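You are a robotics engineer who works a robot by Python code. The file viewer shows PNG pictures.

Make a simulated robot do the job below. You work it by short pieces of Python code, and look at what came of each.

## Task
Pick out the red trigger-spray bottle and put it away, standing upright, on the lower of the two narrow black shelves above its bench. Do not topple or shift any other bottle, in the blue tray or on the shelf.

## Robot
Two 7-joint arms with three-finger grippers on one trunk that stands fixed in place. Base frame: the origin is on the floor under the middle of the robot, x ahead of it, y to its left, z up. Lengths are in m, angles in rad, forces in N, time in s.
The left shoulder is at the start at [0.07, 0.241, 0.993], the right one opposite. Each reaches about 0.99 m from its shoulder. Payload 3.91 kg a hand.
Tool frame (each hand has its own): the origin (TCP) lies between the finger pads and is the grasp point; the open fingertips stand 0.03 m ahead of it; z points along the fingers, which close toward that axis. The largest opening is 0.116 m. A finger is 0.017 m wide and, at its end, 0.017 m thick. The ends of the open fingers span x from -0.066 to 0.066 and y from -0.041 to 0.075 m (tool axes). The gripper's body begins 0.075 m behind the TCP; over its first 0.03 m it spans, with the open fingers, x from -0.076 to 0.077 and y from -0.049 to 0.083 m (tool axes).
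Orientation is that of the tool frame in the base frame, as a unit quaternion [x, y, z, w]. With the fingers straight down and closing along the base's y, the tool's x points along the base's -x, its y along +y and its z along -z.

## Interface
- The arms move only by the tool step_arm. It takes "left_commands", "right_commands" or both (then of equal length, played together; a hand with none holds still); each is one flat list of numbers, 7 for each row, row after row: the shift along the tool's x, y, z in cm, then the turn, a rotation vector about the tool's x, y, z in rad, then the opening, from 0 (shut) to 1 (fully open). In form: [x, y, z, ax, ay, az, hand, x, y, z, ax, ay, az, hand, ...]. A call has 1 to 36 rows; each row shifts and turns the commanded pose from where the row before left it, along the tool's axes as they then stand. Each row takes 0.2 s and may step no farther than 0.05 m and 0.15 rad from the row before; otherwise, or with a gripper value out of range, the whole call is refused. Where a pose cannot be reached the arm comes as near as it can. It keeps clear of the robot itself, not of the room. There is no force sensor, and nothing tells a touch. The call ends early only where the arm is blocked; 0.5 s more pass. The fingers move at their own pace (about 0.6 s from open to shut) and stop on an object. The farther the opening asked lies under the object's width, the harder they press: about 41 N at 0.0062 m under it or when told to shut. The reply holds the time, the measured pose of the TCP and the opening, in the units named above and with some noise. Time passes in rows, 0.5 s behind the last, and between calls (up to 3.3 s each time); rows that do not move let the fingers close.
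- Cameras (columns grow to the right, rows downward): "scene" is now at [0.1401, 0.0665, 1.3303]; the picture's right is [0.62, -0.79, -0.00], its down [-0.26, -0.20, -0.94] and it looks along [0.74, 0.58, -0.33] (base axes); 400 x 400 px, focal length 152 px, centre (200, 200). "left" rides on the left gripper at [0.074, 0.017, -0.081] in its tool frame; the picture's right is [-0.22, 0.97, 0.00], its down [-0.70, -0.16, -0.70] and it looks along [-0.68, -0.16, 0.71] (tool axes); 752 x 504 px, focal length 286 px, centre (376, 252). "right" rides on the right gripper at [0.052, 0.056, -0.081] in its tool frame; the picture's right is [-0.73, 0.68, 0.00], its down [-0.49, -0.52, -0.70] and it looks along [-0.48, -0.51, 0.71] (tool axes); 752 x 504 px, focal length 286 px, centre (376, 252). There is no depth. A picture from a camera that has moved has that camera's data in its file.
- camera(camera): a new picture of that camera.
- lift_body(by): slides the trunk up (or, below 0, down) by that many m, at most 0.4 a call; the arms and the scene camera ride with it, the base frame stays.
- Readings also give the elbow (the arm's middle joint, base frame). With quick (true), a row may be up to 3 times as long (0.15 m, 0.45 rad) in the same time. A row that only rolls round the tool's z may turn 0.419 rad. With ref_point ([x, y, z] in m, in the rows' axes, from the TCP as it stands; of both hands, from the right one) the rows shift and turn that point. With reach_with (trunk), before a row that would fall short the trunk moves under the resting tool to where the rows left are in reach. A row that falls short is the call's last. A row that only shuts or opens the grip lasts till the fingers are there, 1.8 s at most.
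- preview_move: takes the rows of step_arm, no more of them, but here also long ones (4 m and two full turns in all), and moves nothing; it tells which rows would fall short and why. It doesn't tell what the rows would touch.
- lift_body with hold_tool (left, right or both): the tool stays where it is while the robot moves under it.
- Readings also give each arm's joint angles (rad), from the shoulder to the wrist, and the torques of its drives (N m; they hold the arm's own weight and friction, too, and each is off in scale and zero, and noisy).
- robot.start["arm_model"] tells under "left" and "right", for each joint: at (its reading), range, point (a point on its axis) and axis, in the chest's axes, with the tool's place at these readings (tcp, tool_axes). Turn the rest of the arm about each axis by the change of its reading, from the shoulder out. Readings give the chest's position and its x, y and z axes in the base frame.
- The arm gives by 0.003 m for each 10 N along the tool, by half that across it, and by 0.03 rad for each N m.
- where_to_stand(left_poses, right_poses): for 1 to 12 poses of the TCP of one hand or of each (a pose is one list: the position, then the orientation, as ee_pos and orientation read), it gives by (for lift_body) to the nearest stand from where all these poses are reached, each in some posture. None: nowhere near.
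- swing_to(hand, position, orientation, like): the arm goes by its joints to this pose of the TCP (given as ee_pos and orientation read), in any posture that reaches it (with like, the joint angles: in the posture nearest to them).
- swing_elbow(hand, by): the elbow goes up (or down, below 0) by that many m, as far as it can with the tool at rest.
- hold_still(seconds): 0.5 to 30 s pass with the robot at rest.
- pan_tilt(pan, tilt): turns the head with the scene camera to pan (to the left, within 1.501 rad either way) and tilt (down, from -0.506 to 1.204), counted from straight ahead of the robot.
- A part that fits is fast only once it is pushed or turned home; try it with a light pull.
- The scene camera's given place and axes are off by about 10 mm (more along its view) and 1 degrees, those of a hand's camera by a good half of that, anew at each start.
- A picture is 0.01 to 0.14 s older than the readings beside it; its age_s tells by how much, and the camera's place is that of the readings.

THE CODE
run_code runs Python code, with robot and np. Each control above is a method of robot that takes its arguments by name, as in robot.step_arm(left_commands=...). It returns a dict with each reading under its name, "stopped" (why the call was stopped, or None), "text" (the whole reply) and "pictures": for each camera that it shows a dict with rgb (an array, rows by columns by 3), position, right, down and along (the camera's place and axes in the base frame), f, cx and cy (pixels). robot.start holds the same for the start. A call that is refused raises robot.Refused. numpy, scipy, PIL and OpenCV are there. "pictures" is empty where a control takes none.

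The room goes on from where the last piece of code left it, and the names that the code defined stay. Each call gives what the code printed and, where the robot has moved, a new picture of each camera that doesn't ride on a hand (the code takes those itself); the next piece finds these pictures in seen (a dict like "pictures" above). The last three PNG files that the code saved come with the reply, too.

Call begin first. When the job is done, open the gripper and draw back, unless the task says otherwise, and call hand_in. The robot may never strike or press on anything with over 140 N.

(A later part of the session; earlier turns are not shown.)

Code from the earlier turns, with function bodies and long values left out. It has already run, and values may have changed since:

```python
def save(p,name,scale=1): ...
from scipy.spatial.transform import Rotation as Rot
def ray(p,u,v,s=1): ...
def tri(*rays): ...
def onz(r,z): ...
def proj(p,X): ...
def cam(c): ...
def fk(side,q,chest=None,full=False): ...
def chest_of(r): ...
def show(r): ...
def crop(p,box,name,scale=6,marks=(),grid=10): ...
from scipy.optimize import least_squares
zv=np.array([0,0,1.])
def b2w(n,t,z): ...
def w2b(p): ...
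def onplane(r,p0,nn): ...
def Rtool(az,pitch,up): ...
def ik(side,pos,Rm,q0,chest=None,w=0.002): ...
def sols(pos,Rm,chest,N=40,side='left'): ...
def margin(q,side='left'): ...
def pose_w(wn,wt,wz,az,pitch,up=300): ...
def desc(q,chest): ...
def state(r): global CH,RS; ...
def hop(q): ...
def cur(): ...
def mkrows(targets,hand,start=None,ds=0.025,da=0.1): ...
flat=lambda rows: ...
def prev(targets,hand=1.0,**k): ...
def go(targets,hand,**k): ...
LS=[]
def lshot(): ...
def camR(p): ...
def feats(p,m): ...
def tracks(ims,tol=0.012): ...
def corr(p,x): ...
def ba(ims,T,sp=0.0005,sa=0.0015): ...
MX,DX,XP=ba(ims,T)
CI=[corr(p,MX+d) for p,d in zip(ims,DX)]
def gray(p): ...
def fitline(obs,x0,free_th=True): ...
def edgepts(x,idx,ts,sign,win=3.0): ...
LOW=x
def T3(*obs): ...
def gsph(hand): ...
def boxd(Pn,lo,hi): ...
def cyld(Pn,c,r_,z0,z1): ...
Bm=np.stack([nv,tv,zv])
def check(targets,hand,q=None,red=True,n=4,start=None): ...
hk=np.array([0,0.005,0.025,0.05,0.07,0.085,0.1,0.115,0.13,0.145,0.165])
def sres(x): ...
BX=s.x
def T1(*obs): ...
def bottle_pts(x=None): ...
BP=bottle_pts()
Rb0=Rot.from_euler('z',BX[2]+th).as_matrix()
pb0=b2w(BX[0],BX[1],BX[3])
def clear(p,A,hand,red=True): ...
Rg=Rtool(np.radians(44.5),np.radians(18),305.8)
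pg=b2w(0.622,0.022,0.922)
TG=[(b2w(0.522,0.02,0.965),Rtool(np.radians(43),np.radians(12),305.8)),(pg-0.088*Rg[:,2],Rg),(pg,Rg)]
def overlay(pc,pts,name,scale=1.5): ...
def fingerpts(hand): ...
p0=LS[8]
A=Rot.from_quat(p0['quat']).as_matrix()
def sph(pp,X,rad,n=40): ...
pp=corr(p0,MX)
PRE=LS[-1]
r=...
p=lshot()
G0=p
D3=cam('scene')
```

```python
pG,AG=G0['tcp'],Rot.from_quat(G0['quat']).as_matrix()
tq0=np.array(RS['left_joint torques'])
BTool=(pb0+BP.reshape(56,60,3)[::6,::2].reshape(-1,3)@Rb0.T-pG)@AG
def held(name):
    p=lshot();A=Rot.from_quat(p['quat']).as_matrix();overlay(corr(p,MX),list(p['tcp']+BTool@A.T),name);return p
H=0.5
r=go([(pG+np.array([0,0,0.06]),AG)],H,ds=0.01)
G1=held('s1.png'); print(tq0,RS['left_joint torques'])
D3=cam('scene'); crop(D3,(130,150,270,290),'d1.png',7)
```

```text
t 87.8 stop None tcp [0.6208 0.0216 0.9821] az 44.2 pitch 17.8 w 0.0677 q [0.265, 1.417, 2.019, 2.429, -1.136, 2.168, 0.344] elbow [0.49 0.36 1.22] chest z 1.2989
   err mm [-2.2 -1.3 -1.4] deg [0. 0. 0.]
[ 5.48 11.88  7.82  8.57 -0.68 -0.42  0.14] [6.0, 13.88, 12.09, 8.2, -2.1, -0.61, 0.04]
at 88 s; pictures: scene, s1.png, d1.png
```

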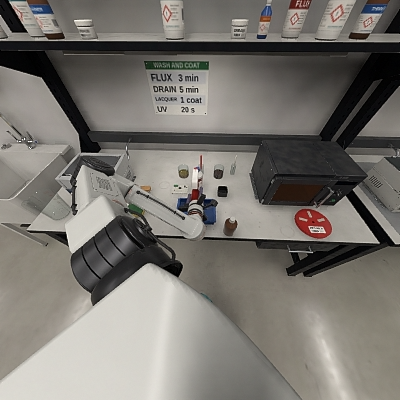

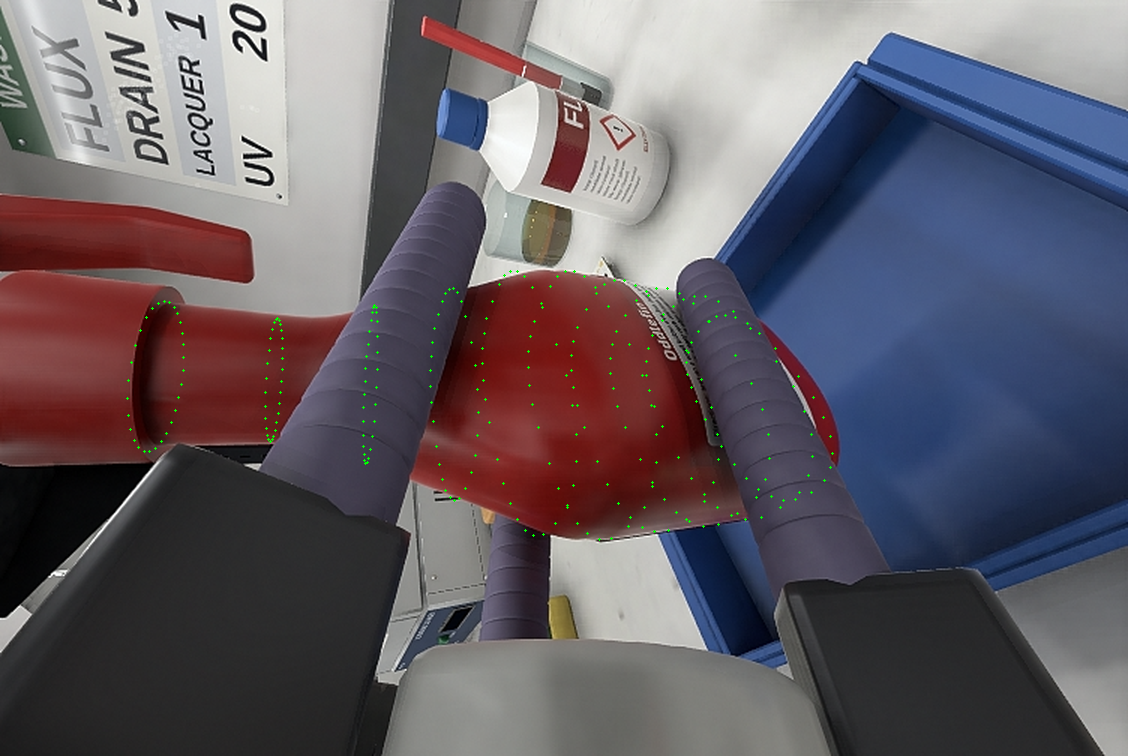

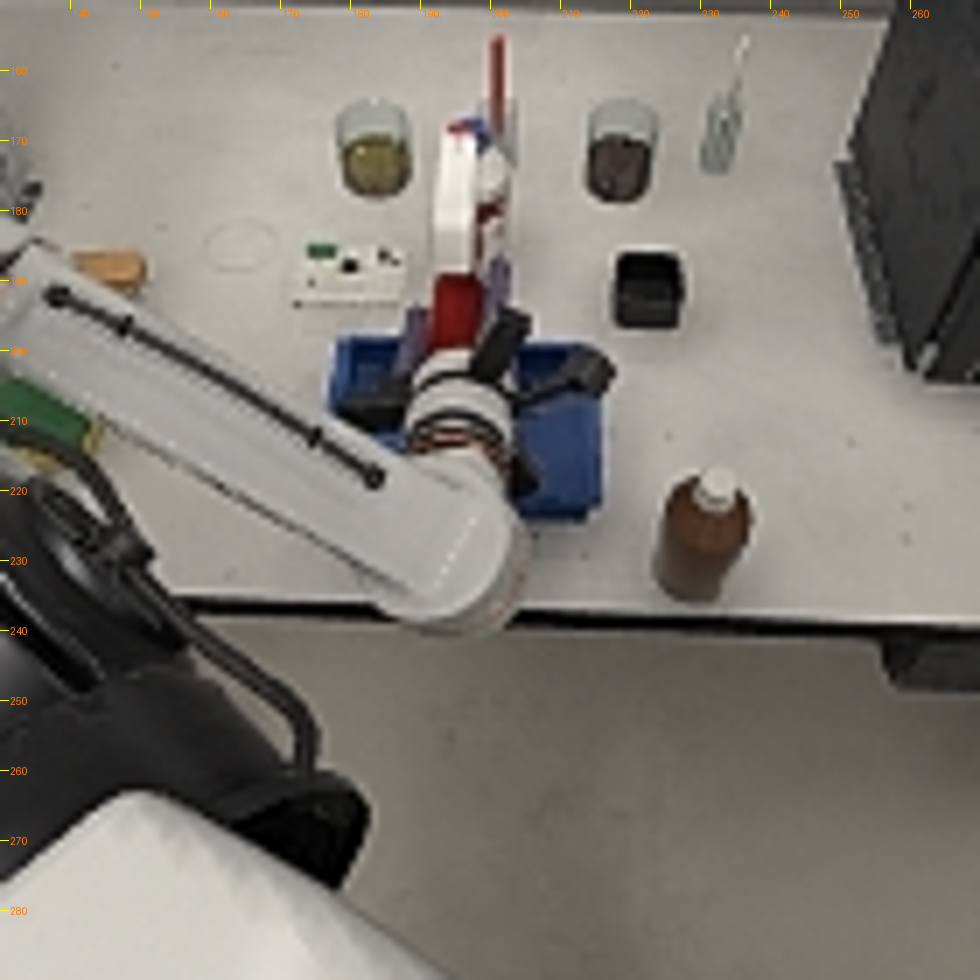

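```python
CARRY=[(b2w(*c),AG) for c in [(0.68,0.0,1.06),(0.74,-0.01,1.2),(0.74,0.02,1.40),(0.74,0.15,1.55),(0.76,0.295,1.605),(0.975,0.295,1.605),(0.975,0.295,1.575)]]
prev(CARRY,H,ds=0.04)
robot.pan_tilt(pan=0.9,tilt=0.25)
for c in CARRY[:3]:
    r=go([c],H,ds=0.018)
    if r['stopped']: break
G2=held('s1.png')
```

```text
29 every row is in reach
t 91.4 stop None tcp [0.6836 0.003  1.0611] az 44.0 pitch 18.0 w 0.0677 q [0.456, 1.517, 2.129, 2.435, -0.789, 2.007, 0.312] elbow [0.5  0.37 1.26] chest z 1.2989
   err mm [3.6 3.  1.1] deg [-0.29 -0.08 -0.04]
t 93.7 stop None tcp [ 0.7376 -0.0141  1.2021] az 44.3 pitch 17.5 w 0.0677 q [0.764, 1.576, 2.29, 2.403, -0.382, 1.929, 0.065] elbow [0.49 0.37 1.3 ] chest z 1.2989
   err mm [-2.4 -4.1  2.1] deg [0.43 0.03 0.07]
t 96.5 stop None tcp [0.742  0.0209 1.399 ] az 44.1 pitch 18.0 w 0.0677 q [1.274, 1.583, 2.391, 2.313, -0.038, 2.075, -0.431] elbow [0.49 0.38 1.32] chest z 1.2993
   err mm [ 2.   0.9 -1. ] deg [-0.28  0.01  0.01]
at 97 s; pictures: scene, s1.png
```

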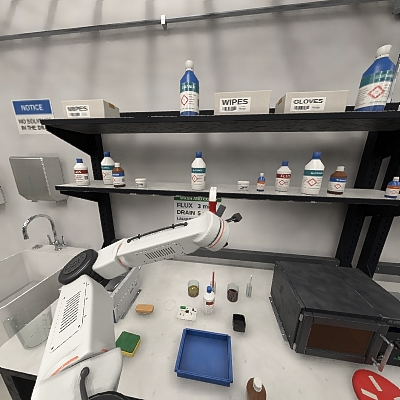

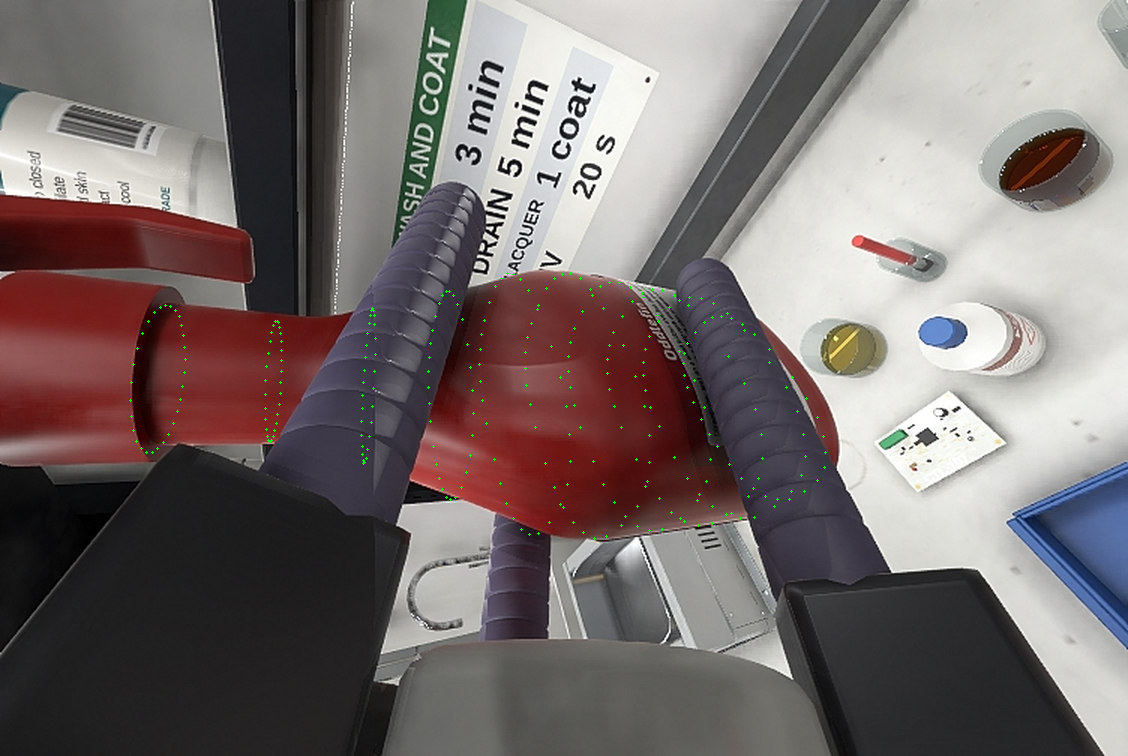

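```python
for c in CARRY[3:5]:
    r=go([c],H,ds=0.018)
    if r['stopped']: break
p=lshot();pc=corr(p,MX)
def shelfpts(n0=None):
    a=LOW[2];t_=np.array([-np.sin(a),np.cos(a),0])
    return [b2w(LOW[0],0.2,LOW[1])+t_*t for t in np.arange(-0.2,0.8,0.01)]
overlay(pc,shelfpts(),'s1.png')
D4=cam('scene'); crop(D4,(90,90,270,240),'d1.png',6)
```

```text
t 99.9 stop None tcp [0.74   0.1518 1.5501] az 44.3 pitch 17.8 w 0.0677 q [1.841, 1.628, 2.279, 2.079, 0.12, 2.166, -0.944] elbow [0.47 0.4  1.32] chest z 1.3007
   err mm [0.  1.8 0.1] deg [0.1  0.08 0.1 ]
t 102.8 stop None tcp [0.7601 0.292  1.605 ] az 43.9 pitch 17.8 w 0.0677 q [2.096, 1.663, 2.258, 1.799, 0.195, 2.112, -1.3] elbow [0.46 0.41 1.31] chest z 1.2971
   err mm [ 0.1 -3.   0. ] deg [ 0.08  0.01 -0.24]
at 103 s; pictures: scene, s1.png, d1.png
```

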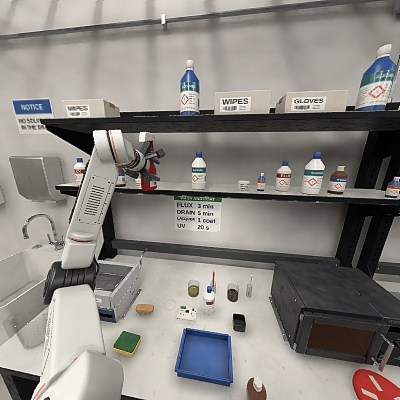

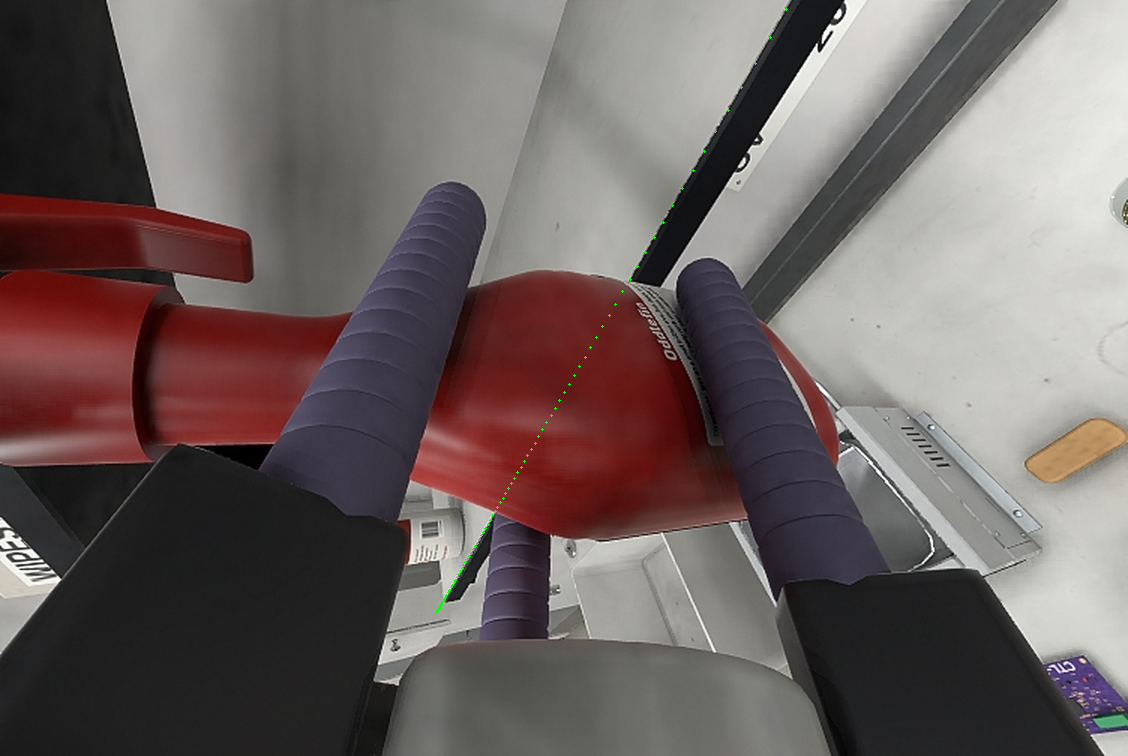

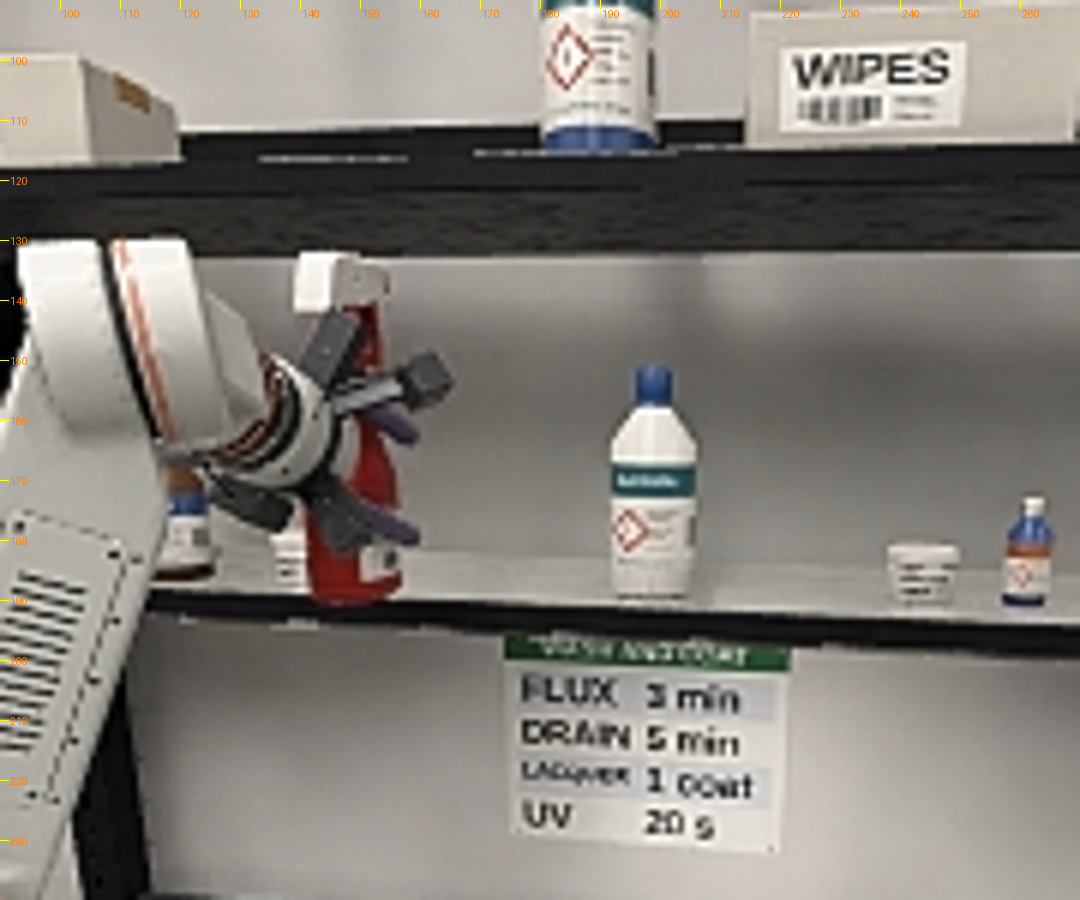

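```python
r=go([(b2w(0.87,0.298,1.605),AG)],H,ds=0.015)
if not r['stopped']: r=go([(b2w(0.99,0.30,1.600),AG)],H,ds=0.015)
p=lshot();pc=corr(p,MX); overlay(pc,shelfpts(),'s1.png'); print(RS['left_joint torques'])
D4=cam('scene'); crop(D4,(100,110,230,220),'d1.png',8)
```

```text
t 106.0 stop None tcp [0.8697 0.2989 1.6047] az 44.5 pitch 18.0 w 0.0677 q [2.082, 1.553, 2.162, 1.508, 0.264, 1.819, -1.23] elbow [0.49 0.38 1.33] chest z 1.2987
   err mm [-0.3  0.9 -0.3] deg [-0.12  0.13  0.29]
t 108.4 stop None tcp [0.9899 0.2999 1.6027] az 44.1 pitch 17.8 w 0.0677 q [2.084, 1.34, 2.126, 1.059, 0.325, 1.501, -1.246] elbow [0.52 0.32 1.37] chest z 1.2987
   err mm [-0.1 -0.1  2.7] deg [-0.14 -0.14 -0.  ]
[9.7, -16.6, 10.39, 8.21, -0.08, -2.32, 0.08]
at 109 s; pictures: scene, s1.png, d1.png
```

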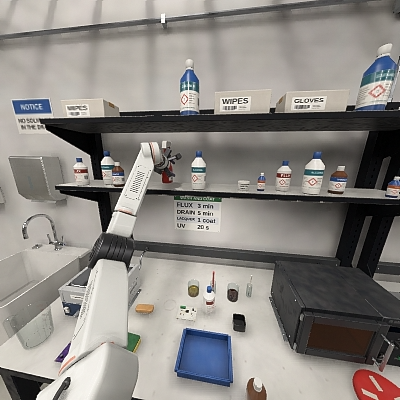

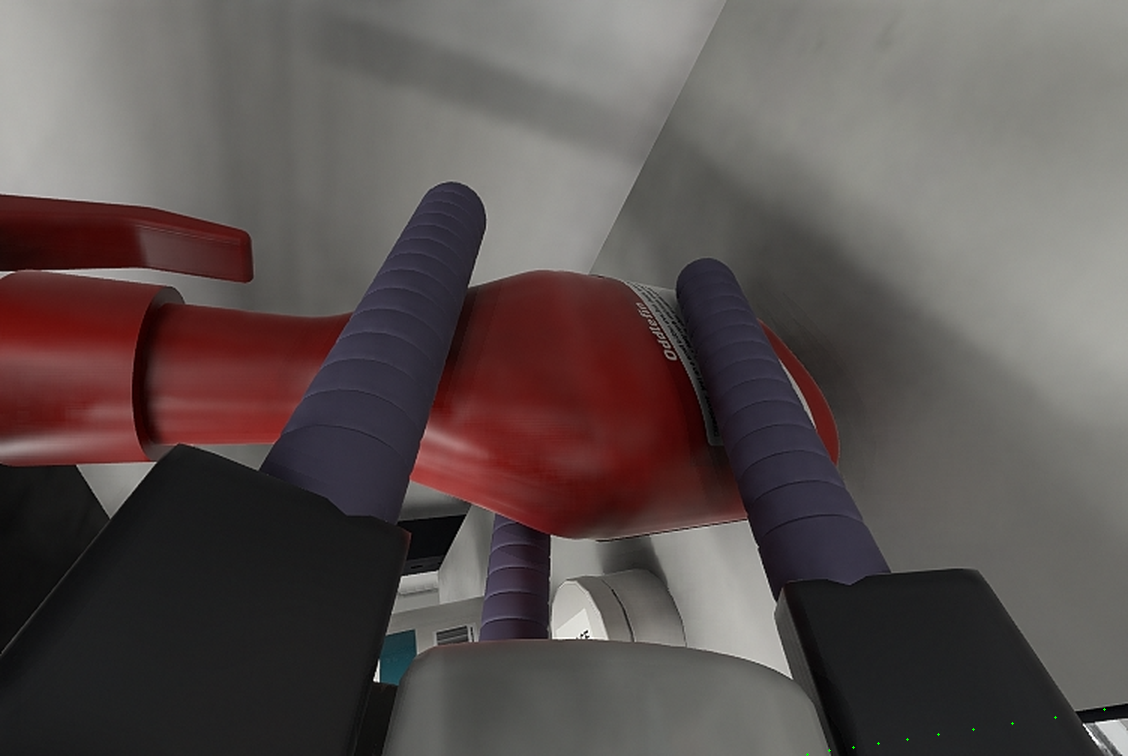

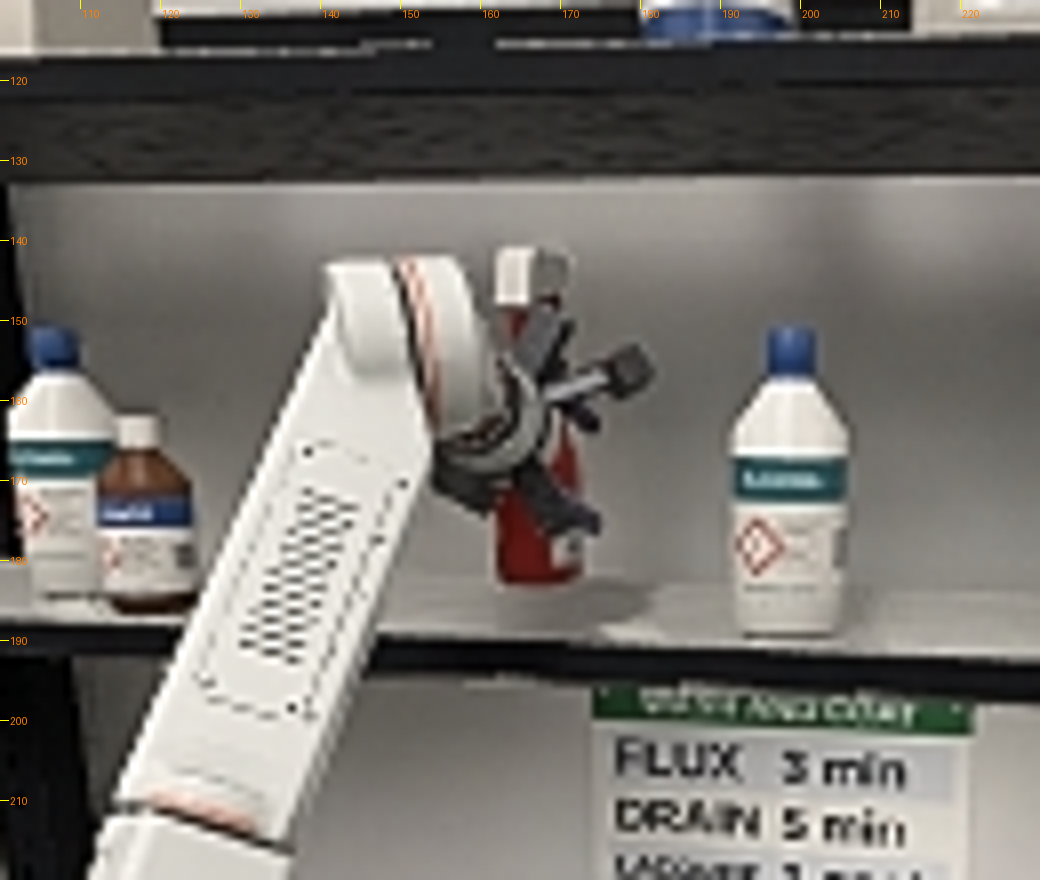

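```python
def dmove(d,hand,n=1):
    p,A=cur();row=list(100*A.T@np.array(d)/n)+[0,0,0,hand]
    r=robot.step_arm(left_commands=flat([row]*n)); state(r); print('     tq',r['left_joint torques']); return r
r=dmove([0,0,-0.012],H,3)
while cur()[0][2]>1.5785 and not r['stopped']:
    z=cur()[0][2]
    r=dmove([0,0,-0.003],H)
    if RS['time_s']>125: break
p=lshot(); save(p,'s1.png',1.5)
D4=cam('scene'); crop(D4,(100,110,230,220),'d1.png',8)
```

```text
t 109.8 stop None tcp [0.9903 0.3004 1.5883] az 44.1 pitch 17.8 w 0.0677 q [2.054, 1.374, 2.117, 1.1, 0.351, 1.484, -1.213] elbow [0.52 0.33 1.36] chest z 1.2983
     tq [9.64, -16.23, 11.09, 7.79, -0.18, -2.47, 0.06]
t 110.6 stop None tcp [0.9913 0.3009 1.585 ] az 44.1 pitch 17.8 w 0.0677 q [2.047, 1.382, 2.115, 1.107, 0.36, 1.478, -1.208] elbow [0.52 0.33 1.36] chest z 1.2983
     tq [9.79, -16.08, 11.08, 7.5, -0.34, -2.34, 0.06]
t 111.6 stop None tcp [0.9902 0.3002 1.5824] az 44.1 pitch 17.8 w 0.0677 q [2.042, 1.389, 2.114, 1.117, 0.365, 1.477, -1.199] elbow [0.52 0.34 1.36] chest z 1.2983
     tq [9.81, -14.51, 11.47, 7.72, -0.31, -2.4, 0.1]
t 112.3 stop None tcp [0.9895 0.3006 1.5854] az 44.0 pitch 17.4 w 0.0641 q [2.04, 1.391, 2.114, 1.121, 0.368, 1.47, -1.196] elbow [0.52 0.34 1.36] chest z 1.2987
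     tq [5.66, -11.23, 5.66, 3.55, 0.06, 0.42, -0.04]
t 113.2 stop None tcp [0.9866 0.2987 1.5854] az 44.0 pitch 18.1 w 0.0636 q [2.046, 1.386, 2.112, 1.108, 0.367, 1.482, -1.199] elbow [0.52 0.34 1.36] chest z 1.2992
     tq [5.0, -9.99, 3.7, 1.56, -0.07, 0.93, -0.18]
t 113.6 stop None tcp [0.9863 0.2986 1.5854] az 44.0 pitch 17.9 w 0.0636 q [2.044, 1.388, 2.112, 1.11, 0.37, 1.477, -1.197] elbow [0.52 0.34 1.36] chest z 1.2994
     tq [2.64, -8.12, 0.38, 0.49, 0.27, 3.02, -0.17]
t 114.0 stop None tcp [0.9855 0.2974 1.5849] az 43.8 pitch 18.0 w 0.0636 q [2.042, 1.389, 2.112, 1.112, 0.374, 1.477, -1.203] elbow [0.52 0.33 1.36] chest z 1.2991
     tq [0.78, -5.34, -2.26, -0.67, 0.87, 4.34, 0.03]
t 114.6 stop None tcp [0.9849 0.2973 1.5851] az 43.8 pitch 18.0 w 0.0636 q [2.042, 1.391, 2.11, 1.114, 0.377, 1.478, -1.204] elbow [0.52 0.33 1.36] chest z 1.3002
     tq [-0.87, -4.39, -4.8, -2.12, 1.15, 5.8, 0.04]
t 115.1 stop None tcp [0.9815 0.2956 1.5855] az 43.7 pitch 18.1 w 0.0636 q [2.04, 1.395, 2.11, 1.117, 0.379, 1.482, -1.204] elbow [0.52 0.34 1.35] chest z 1.2992
     tq [-2.55, -3.07, -7.97, -3.72, 1.36, 7.22, -0.07]
t 115.6 stop None tcp [0.9798 0.296  1.5852] az 43.6 pitch 18.1 w 0.0631 q [2.039, 1.396, 2.108, 1.122, 0.38, 1.484, -1.206] elbow [0.52 0.34 1.36] chest z 1.2992
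     tq [-4.87, -1.55, -10.34, -5.79, 1.83, 8.97, 0.02]
t 116.3 stop None tcp [0.9802 0.2949 1.5845] az 43.5 pitch 18.2 w 0.0631 q [2.039, 1.396, 2.108, 1.122, 0.382, 1.485, -1.21] elbow [0.52 0.34 1.36] chest z 1.3
     tq [-6.12, 0.37, -13.58, -7.17, 2.39, 10.58, 0.1]
t 116.9 stop None tcp [0.9772 0.2935 1.5847] az 43.3 pitch 18.5 w 0.0631 q [2.039, 1.398, 2.108, 1.126, 0.382, 1.492, -1.213] elbow [0.52 0.34 1.36] chest z 1.299
     tq [-8.24, 1.35, -16.77, -8.38, 2.78, 11.83, 0.13]
t 117.4 stop None tcp [0.9742 0.2941 1.5852] az 43.4 pitch 18.6 w 0.0631 q [2.039, 1.396, 2.108, 1.124, 0.384, 1.496, -1.216] elbow [0.52 0.34 1.36] chest z 1.2991
     tq [-9.67, 2.46, -19.12, -9.96, 3.14, 12.77, 0.24]
t 118.1 stop stopped in row 1 (left hand): the arm was blocked; the commanded pose is now the measured one tcp [0.9831 0.2932 1.5837] az 42.9 pitch 19.3 w 0.0635 q [2.07, 1.384, 2.101, 1.115, 0.37, 1.524, -1.232] elbow [0.52 0.33 1.36] chest z 1.2977
     tq [5.7, -10.93, 4.8, 1.9, -0.43, 0.56, -0.2]
at 119 s; pictures: scene, s1.png, d1.png
```

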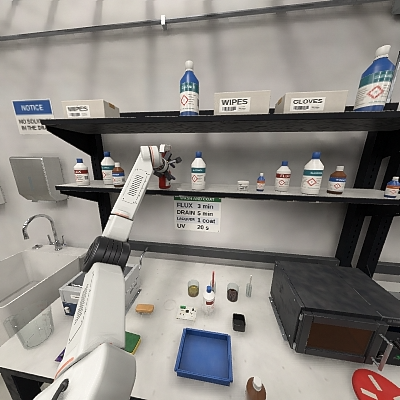

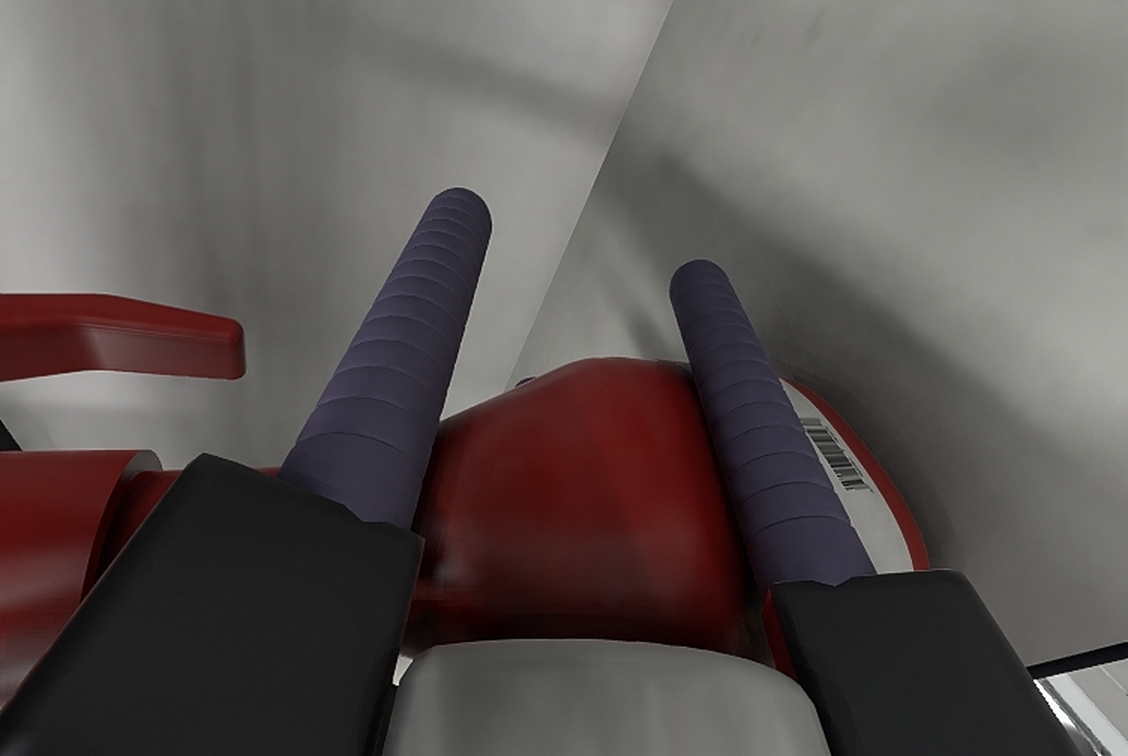

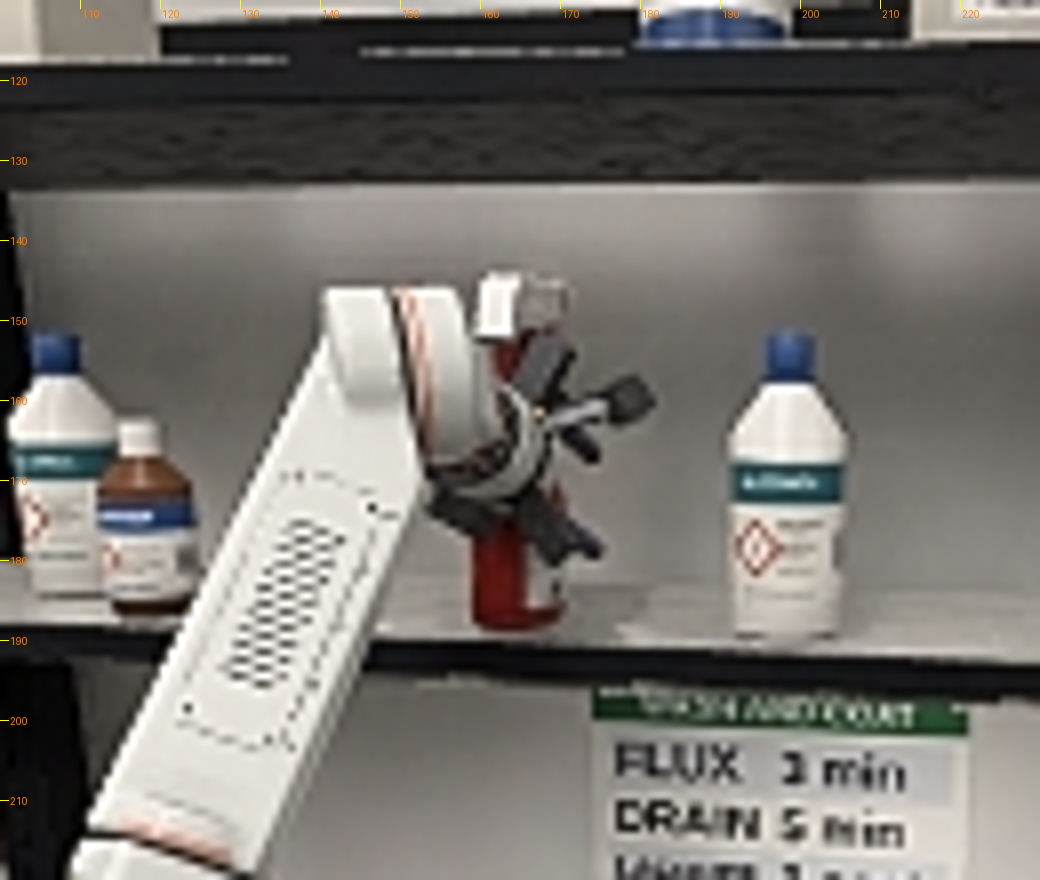

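```python
G3=LS[-1];pc=corr(G3,MX)
idx=[i for i,p in enumerate(LS) if p is PRE][0]
V1,V2,V3=[corr(LS[i],MX) for i in (idx-2,idx-1,idx)]
def TT(*obs):
    X,e=tri(*[ray(p,u,v,1.5) for p,u,v in obs]);return X,e
trig,e=TT((V1,360,140),(V2,315,196),(V3,250,279),(CI[14],153,488));print('trigger',w2b(trig),e)
crop(V2,(390,130,520,250),'c1.png',7)
crop(pc,(480,220,640,400),'c2.png',6)
crop(V3,(400,170,560,330),'c3.png',6)
```

```text
trigger [0.6582 0.032  0.9991] [0.0013, 0.0013, 0.0044, 0.0042]
at 119 s; pictures: c1.png, c2.png, c3.png
```

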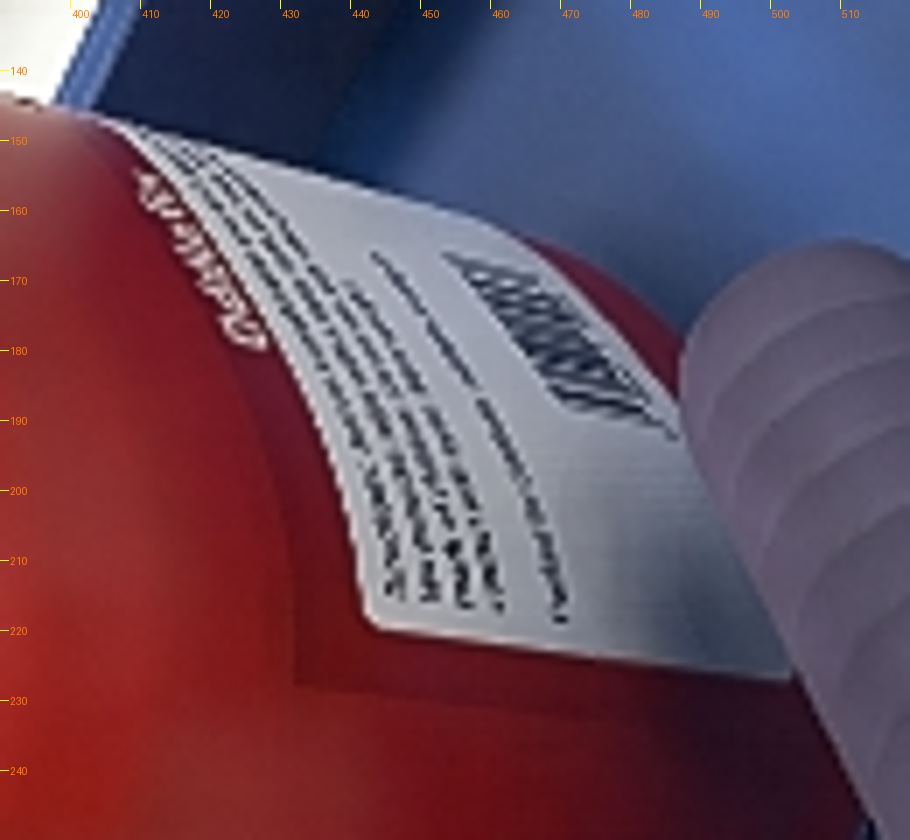

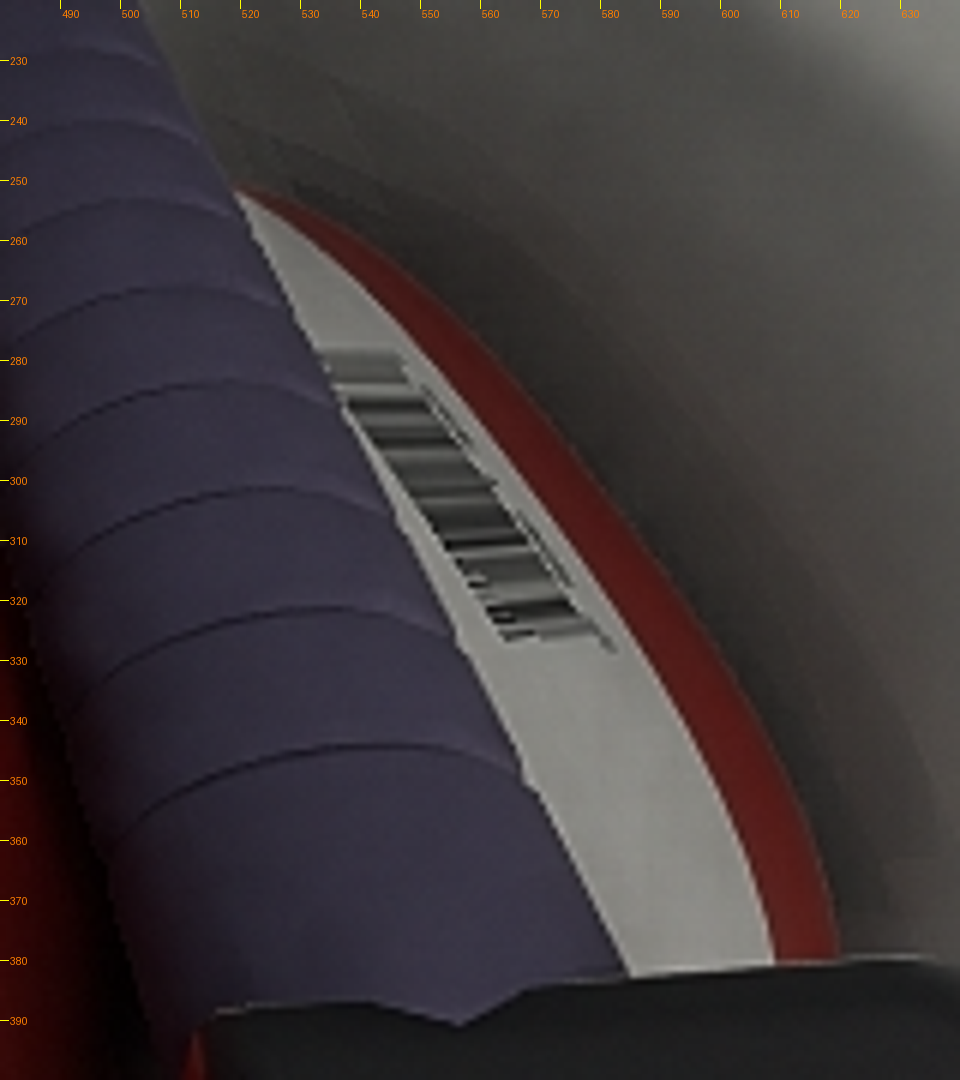

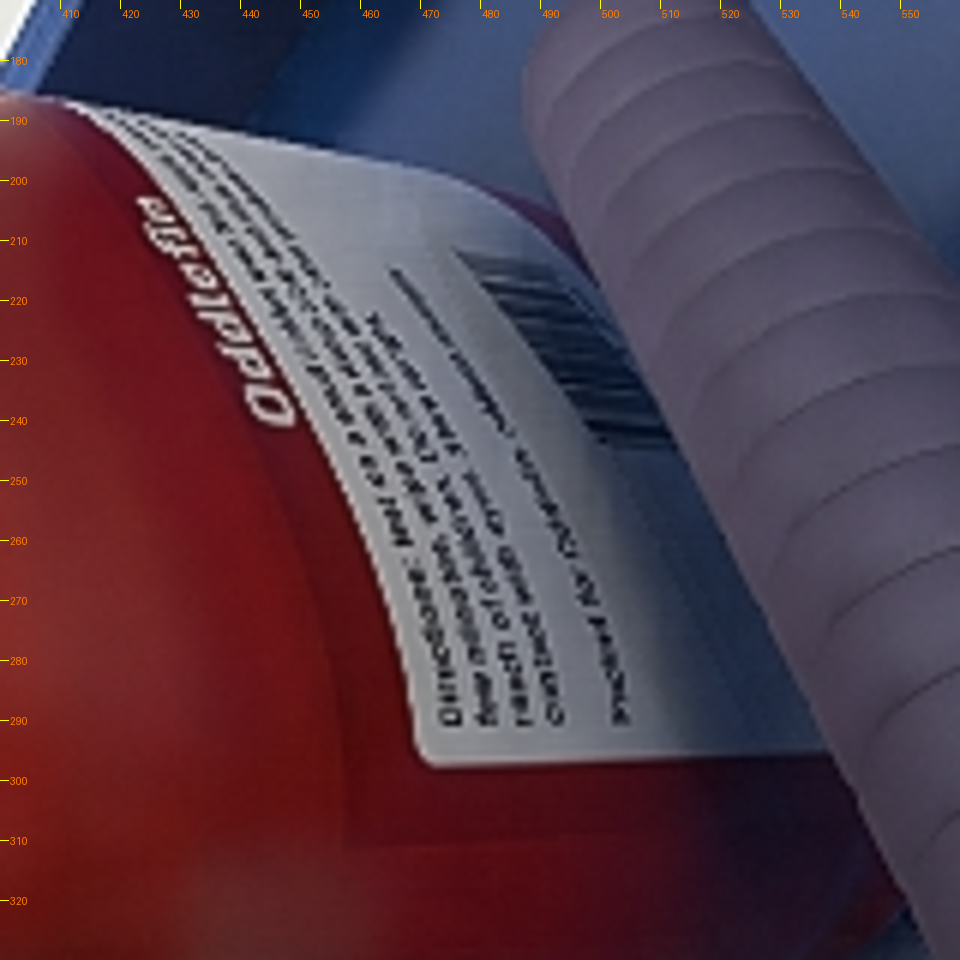

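```python
def TP(*obs):
    X,e=tri(*[ray(p,u,v) for p,u,v in obs]);print(w2b(X),e);return Rb0.T@(X-pb0)
b1=TP((V3,498.5,244.5),(V2,470.5,189.5),(CI[14],216.8,417),(CI[13],518.5,431))
b2=TP((V2,463.5,167.5),(CI[14],222,397.5),(CI[13],508,414))
b3=TP((V3,250/1.5,279/1.5),(V2,314/1.5,197/1.5),(CI[14],87,333.5))
def silres(ro,rd,h0=0,h1=0.165,hs=None):
    h=np.linspace(h0,h1,166);aa=np.interp(h,hk,BX[5:16]);bb=np.interp(h,hk,BX[16:27])
    s=(h[None]-ro[:,2:])/rd[:,2:];u=ro[:,:1]+s*rd[:,:1];v=ro[:,1:2]+s*rd[:,1:2]
    e=2+(BX[4]-2)*np.clip((0.14-h)/0.05,0,1)
    F=(np.abs(u/aa)**e+np.abs(v/bb)**e)**(1/e);g=np.hypot(np.abs(u/aa/F)**(e-1)/aa,np.abs(v/bb/F)**(e-1)/bb)
    return ((F-1)/g).min(1)
def fitpose(pc,pts,sil,x0):
    def res(x):
        Rb=Rot.from_rotvec(Bm.T@x[3:]).as_matrix()@Rb0;pb=b2w(*x[:3]);out=[]
        for X,uv in pts:
            o,d=ray(pc,*uv);out+=list(1000*np.cross(pb+Rb@X-o,d))
        rs=[ray(pc,*uv) for uv in sil]
        out+=list(600*silres(np.array([Rb.T@(o-pb) for o,d in rs]),np.array([Rb.T@d for o,d in rs])))
        return np.array(out)
    s=least_squares(res,x0,x_scale=[.001]*3+[.01]*3);print('base n,t,z',s.x[:3].round(4),'rot about n,t,z deg',np.degrees(s.x[3:]).round(1),'res',np.abs(s.fun).max().round(2));return s.x
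sil=[(440/1.5,422/1.5),(500/1.5,392/1.5),(570/1.5,365/1.5),(610/1.5,357/1.5),(660/1.5,360/1.5),(530,255.5),(550,268.5),(570,290),(590,316),(608,345),(619,375),(200/1.5,469/1.5),(275/1.5,468/1.5)]
xb=fitpose(pc,[(b1,(563.5,327)),(b2,(546.5,278)),(b3,(243/1.5,378/1.5))],sil,np.r_[0.955,0.305,1.498,0,0,0])
Rb=Rot.from_rotvec(Bm.T@xb[3:]).as_matrix()@Rb0;pb=b2w(*xb[:3])
W=(pb+BP@Rb.T)@Bm.T;print('lowest',W[:,2].min(),'base n range',W[:60,0].min(),W[:60,0].max(),'tcp',w2b(cur()[0]))
overlay(pc,list(pb+BP.reshape(56,60,3)[::6,::2].reshape(-1,3)@Rb.T)+shelfpts(),'s1.png')
```

```text
[0.6094 0.0073 0.8723] [0.0007, 0.0002, 0.0006, 0.0003]
[0.63   0.0051 0.8666] [0.0006, 0.0013, 0.0009]
[0.6583 0.037  0.9998] [0.0006, 0.0029, 0.0024]
base n,t,z [0.9406 0.3089 1.4976] rot about n,t,z deg [ 3.8 -1.  -4.2] res 1.66
lowest 1.4960376249623901 base n range 0.9034129702070504 0.9777325060021493 tcp [0.9831 0.2932 1.5837]
at 119 s; pictures: s1.png
```

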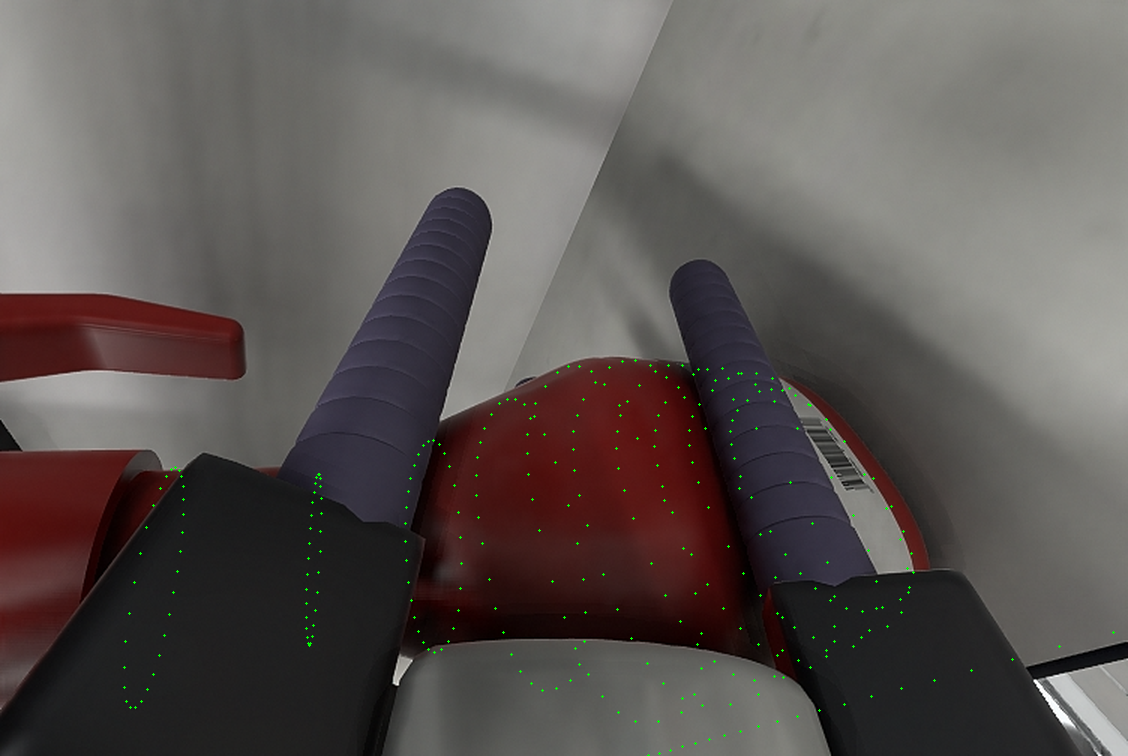

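```python
for h in (0.53,0.56,0.59,0.62,0.65,0.68,0.72,0.76):
    r=robot.step_arm(left_commands=[0,0,0,0,0,0,h]); print(h,end=' '); state(r)
print(r['left_joint torques'])
p=lshot(); save(p,'s1.png',1.5)
D4=cam('scene'); crop(D4,(100,110,230,220),'d1.png',8)
```

```text
0.53 t 119.1 stop None tcp [0.9822 0.2951 1.5852] az 43.1 pitch 19.1 w 0.0641 q [2.063, 1.389, 2.1, 1.121, 0.374, 1.515, -1.225] elbow [0.52 0.34 1.36] chest z 1.2982
0.56 t 120.0 stop None tcp [0.9841 0.2958 1.5805] az 43.4 pitch 18.9 w 0.0664 q [2.054, 1.4, 2.096, 1.133, 0.379, 1.506, -1.215] elbow [0.52 0.34 1.36] chest z 1.2989
0.59 t 121.6 stop None tcp [0.9831 0.2969 1.579 ] az 43.3 pitch 19.1 w 0.0679 q [2.056, 1.398, 2.094, 1.131, 0.38, 1.508, -1.216] elbow [0.52 0.34 1.36] chest z 1.2989
0.62 t 122.2 stop None tcp [0.9832 0.2965 1.579 ] az 43.3 pitch 18.7 w 0.072 q [2.051, 1.405, 2.094, 1.138, 0.386, 1.499, -1.21] elbow [0.52 0.34 1.35] chest z 1.2989
0.65 t 122.6 stop None tcp [0.9831 0.2964 1.5785] az 43.2 pitch 19.1 w 0.0748 q [2.053, 1.403, 2.094, 1.136, 0.386, 1.503, -1.211] elbow [0.52 0.34 1.35] chest z 1.2989
0.68 t 123.1 stop None tcp [0.9833 0.2962 1.5788] az 43.3 pitch 19.0 w 0.0789 q [2.054, 1.401, 2.093, 1.133, 0.384, 1.506, -1.215] elbow [0.52 0.34 1.35] chest z 1.2988
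0.72 t 123.6 stop None tcp [0.9832 0.2964 1.5786] az 43.2 pitch 18.9 w 0.0832 q [2.053, 1.403, 2.093, 1.138, 0.386, 1.501, -1.211] elbow [0.52 0.34 1.35] chest z 1.2989
0.76 t 124.0 stop None tcp [0.9834 0.2962 1.5789] az 43.1 pitch 19.1 w 0.0881 q [2.054, 1.401, 2.093, 1.134, 0.384, 1.503, -1.215] elbow [0.52 0.34 1.35] chest z 1.2989
[8.37, -15.19, 8.99, 5.48, -0.04, -1.28, 0.17]
at 124 s; pictures: scene, s1.png, d1.png
```

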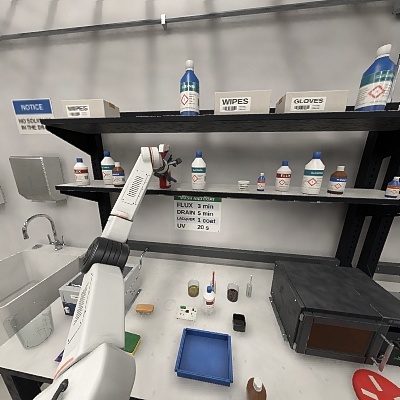

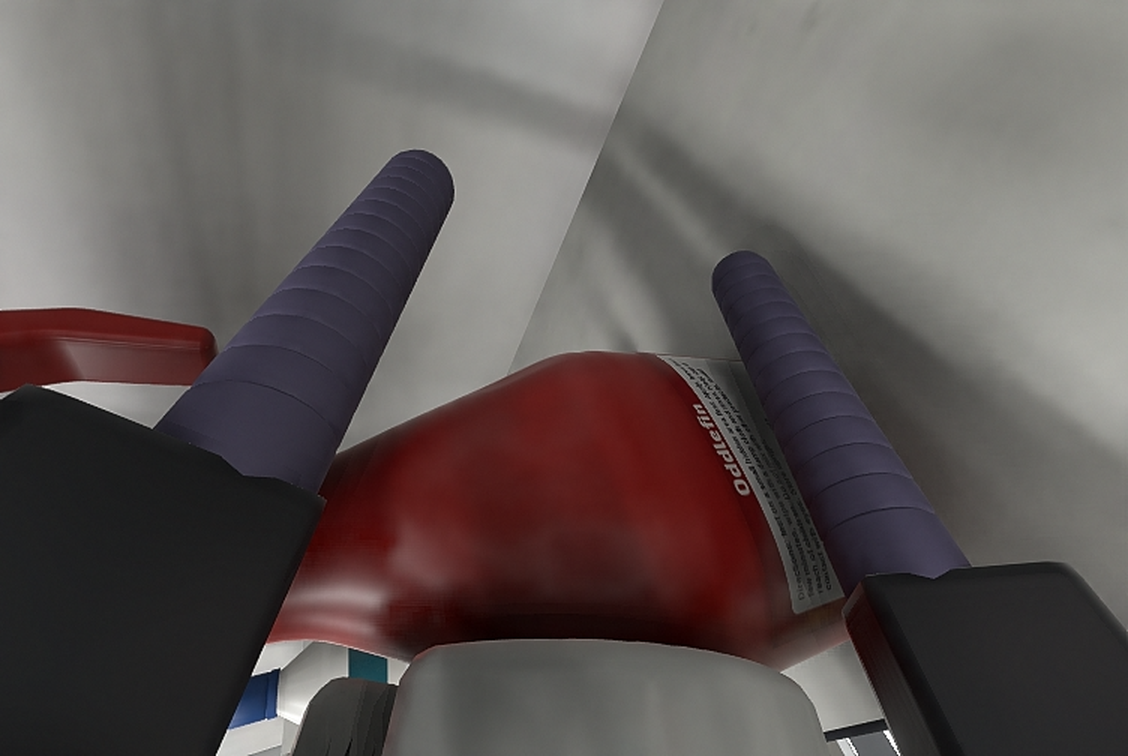

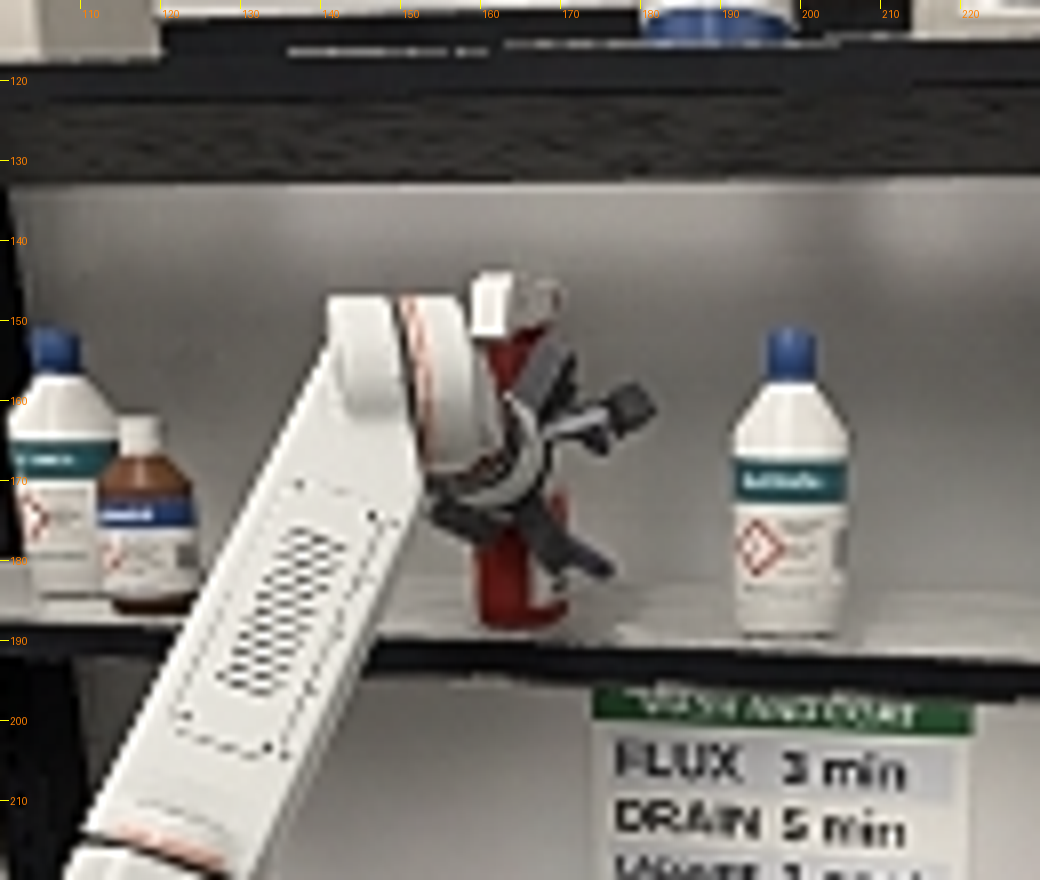

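```python
r=robot.step_arm(left_commands=[0,0,0,0,0,0,0.85,0,0,0,0,0,0,1.0]); state(r)
r=robot.step_arm(left_commands=flat([[0,0,-0.5,0,0,0,1.0]]*2+[[0,0,-1.0,0,0,0,1.0]]*3)); state(r); print(r['left_joint torques'])
p=lshot(); G4=p; save(p,'s1.png',1.5)
D4=cam('scene'); crop(D4,(100,110,230,220),'d1.png',8)
```

```text
t 125.5 stop None tcp [0.9832 0.2967 1.5785] az 43.2 pitch 18.9 w 0.1155 q [2.054, 1.403, 2.091, 1.136, 0.386, 1.501, -1.213] elbow [0.52 0.34 1.35] chest z 1.2988
t 126.9 stop None tcp [0.9439 0.2972 1.5904] az 43.1 pitch 18.8 w 0.1155 q [2.093, 1.456, 2.086, 1.262, 0.347, 1.613, -1.225] elbow [0.51 0.35 1.35] chest z 1.2989
[7.37, -15.94, 9.34, 4.69, -0.06, -1.22, 0.15]
at 127 s; pictures: scene, s1.png, d1.png
```

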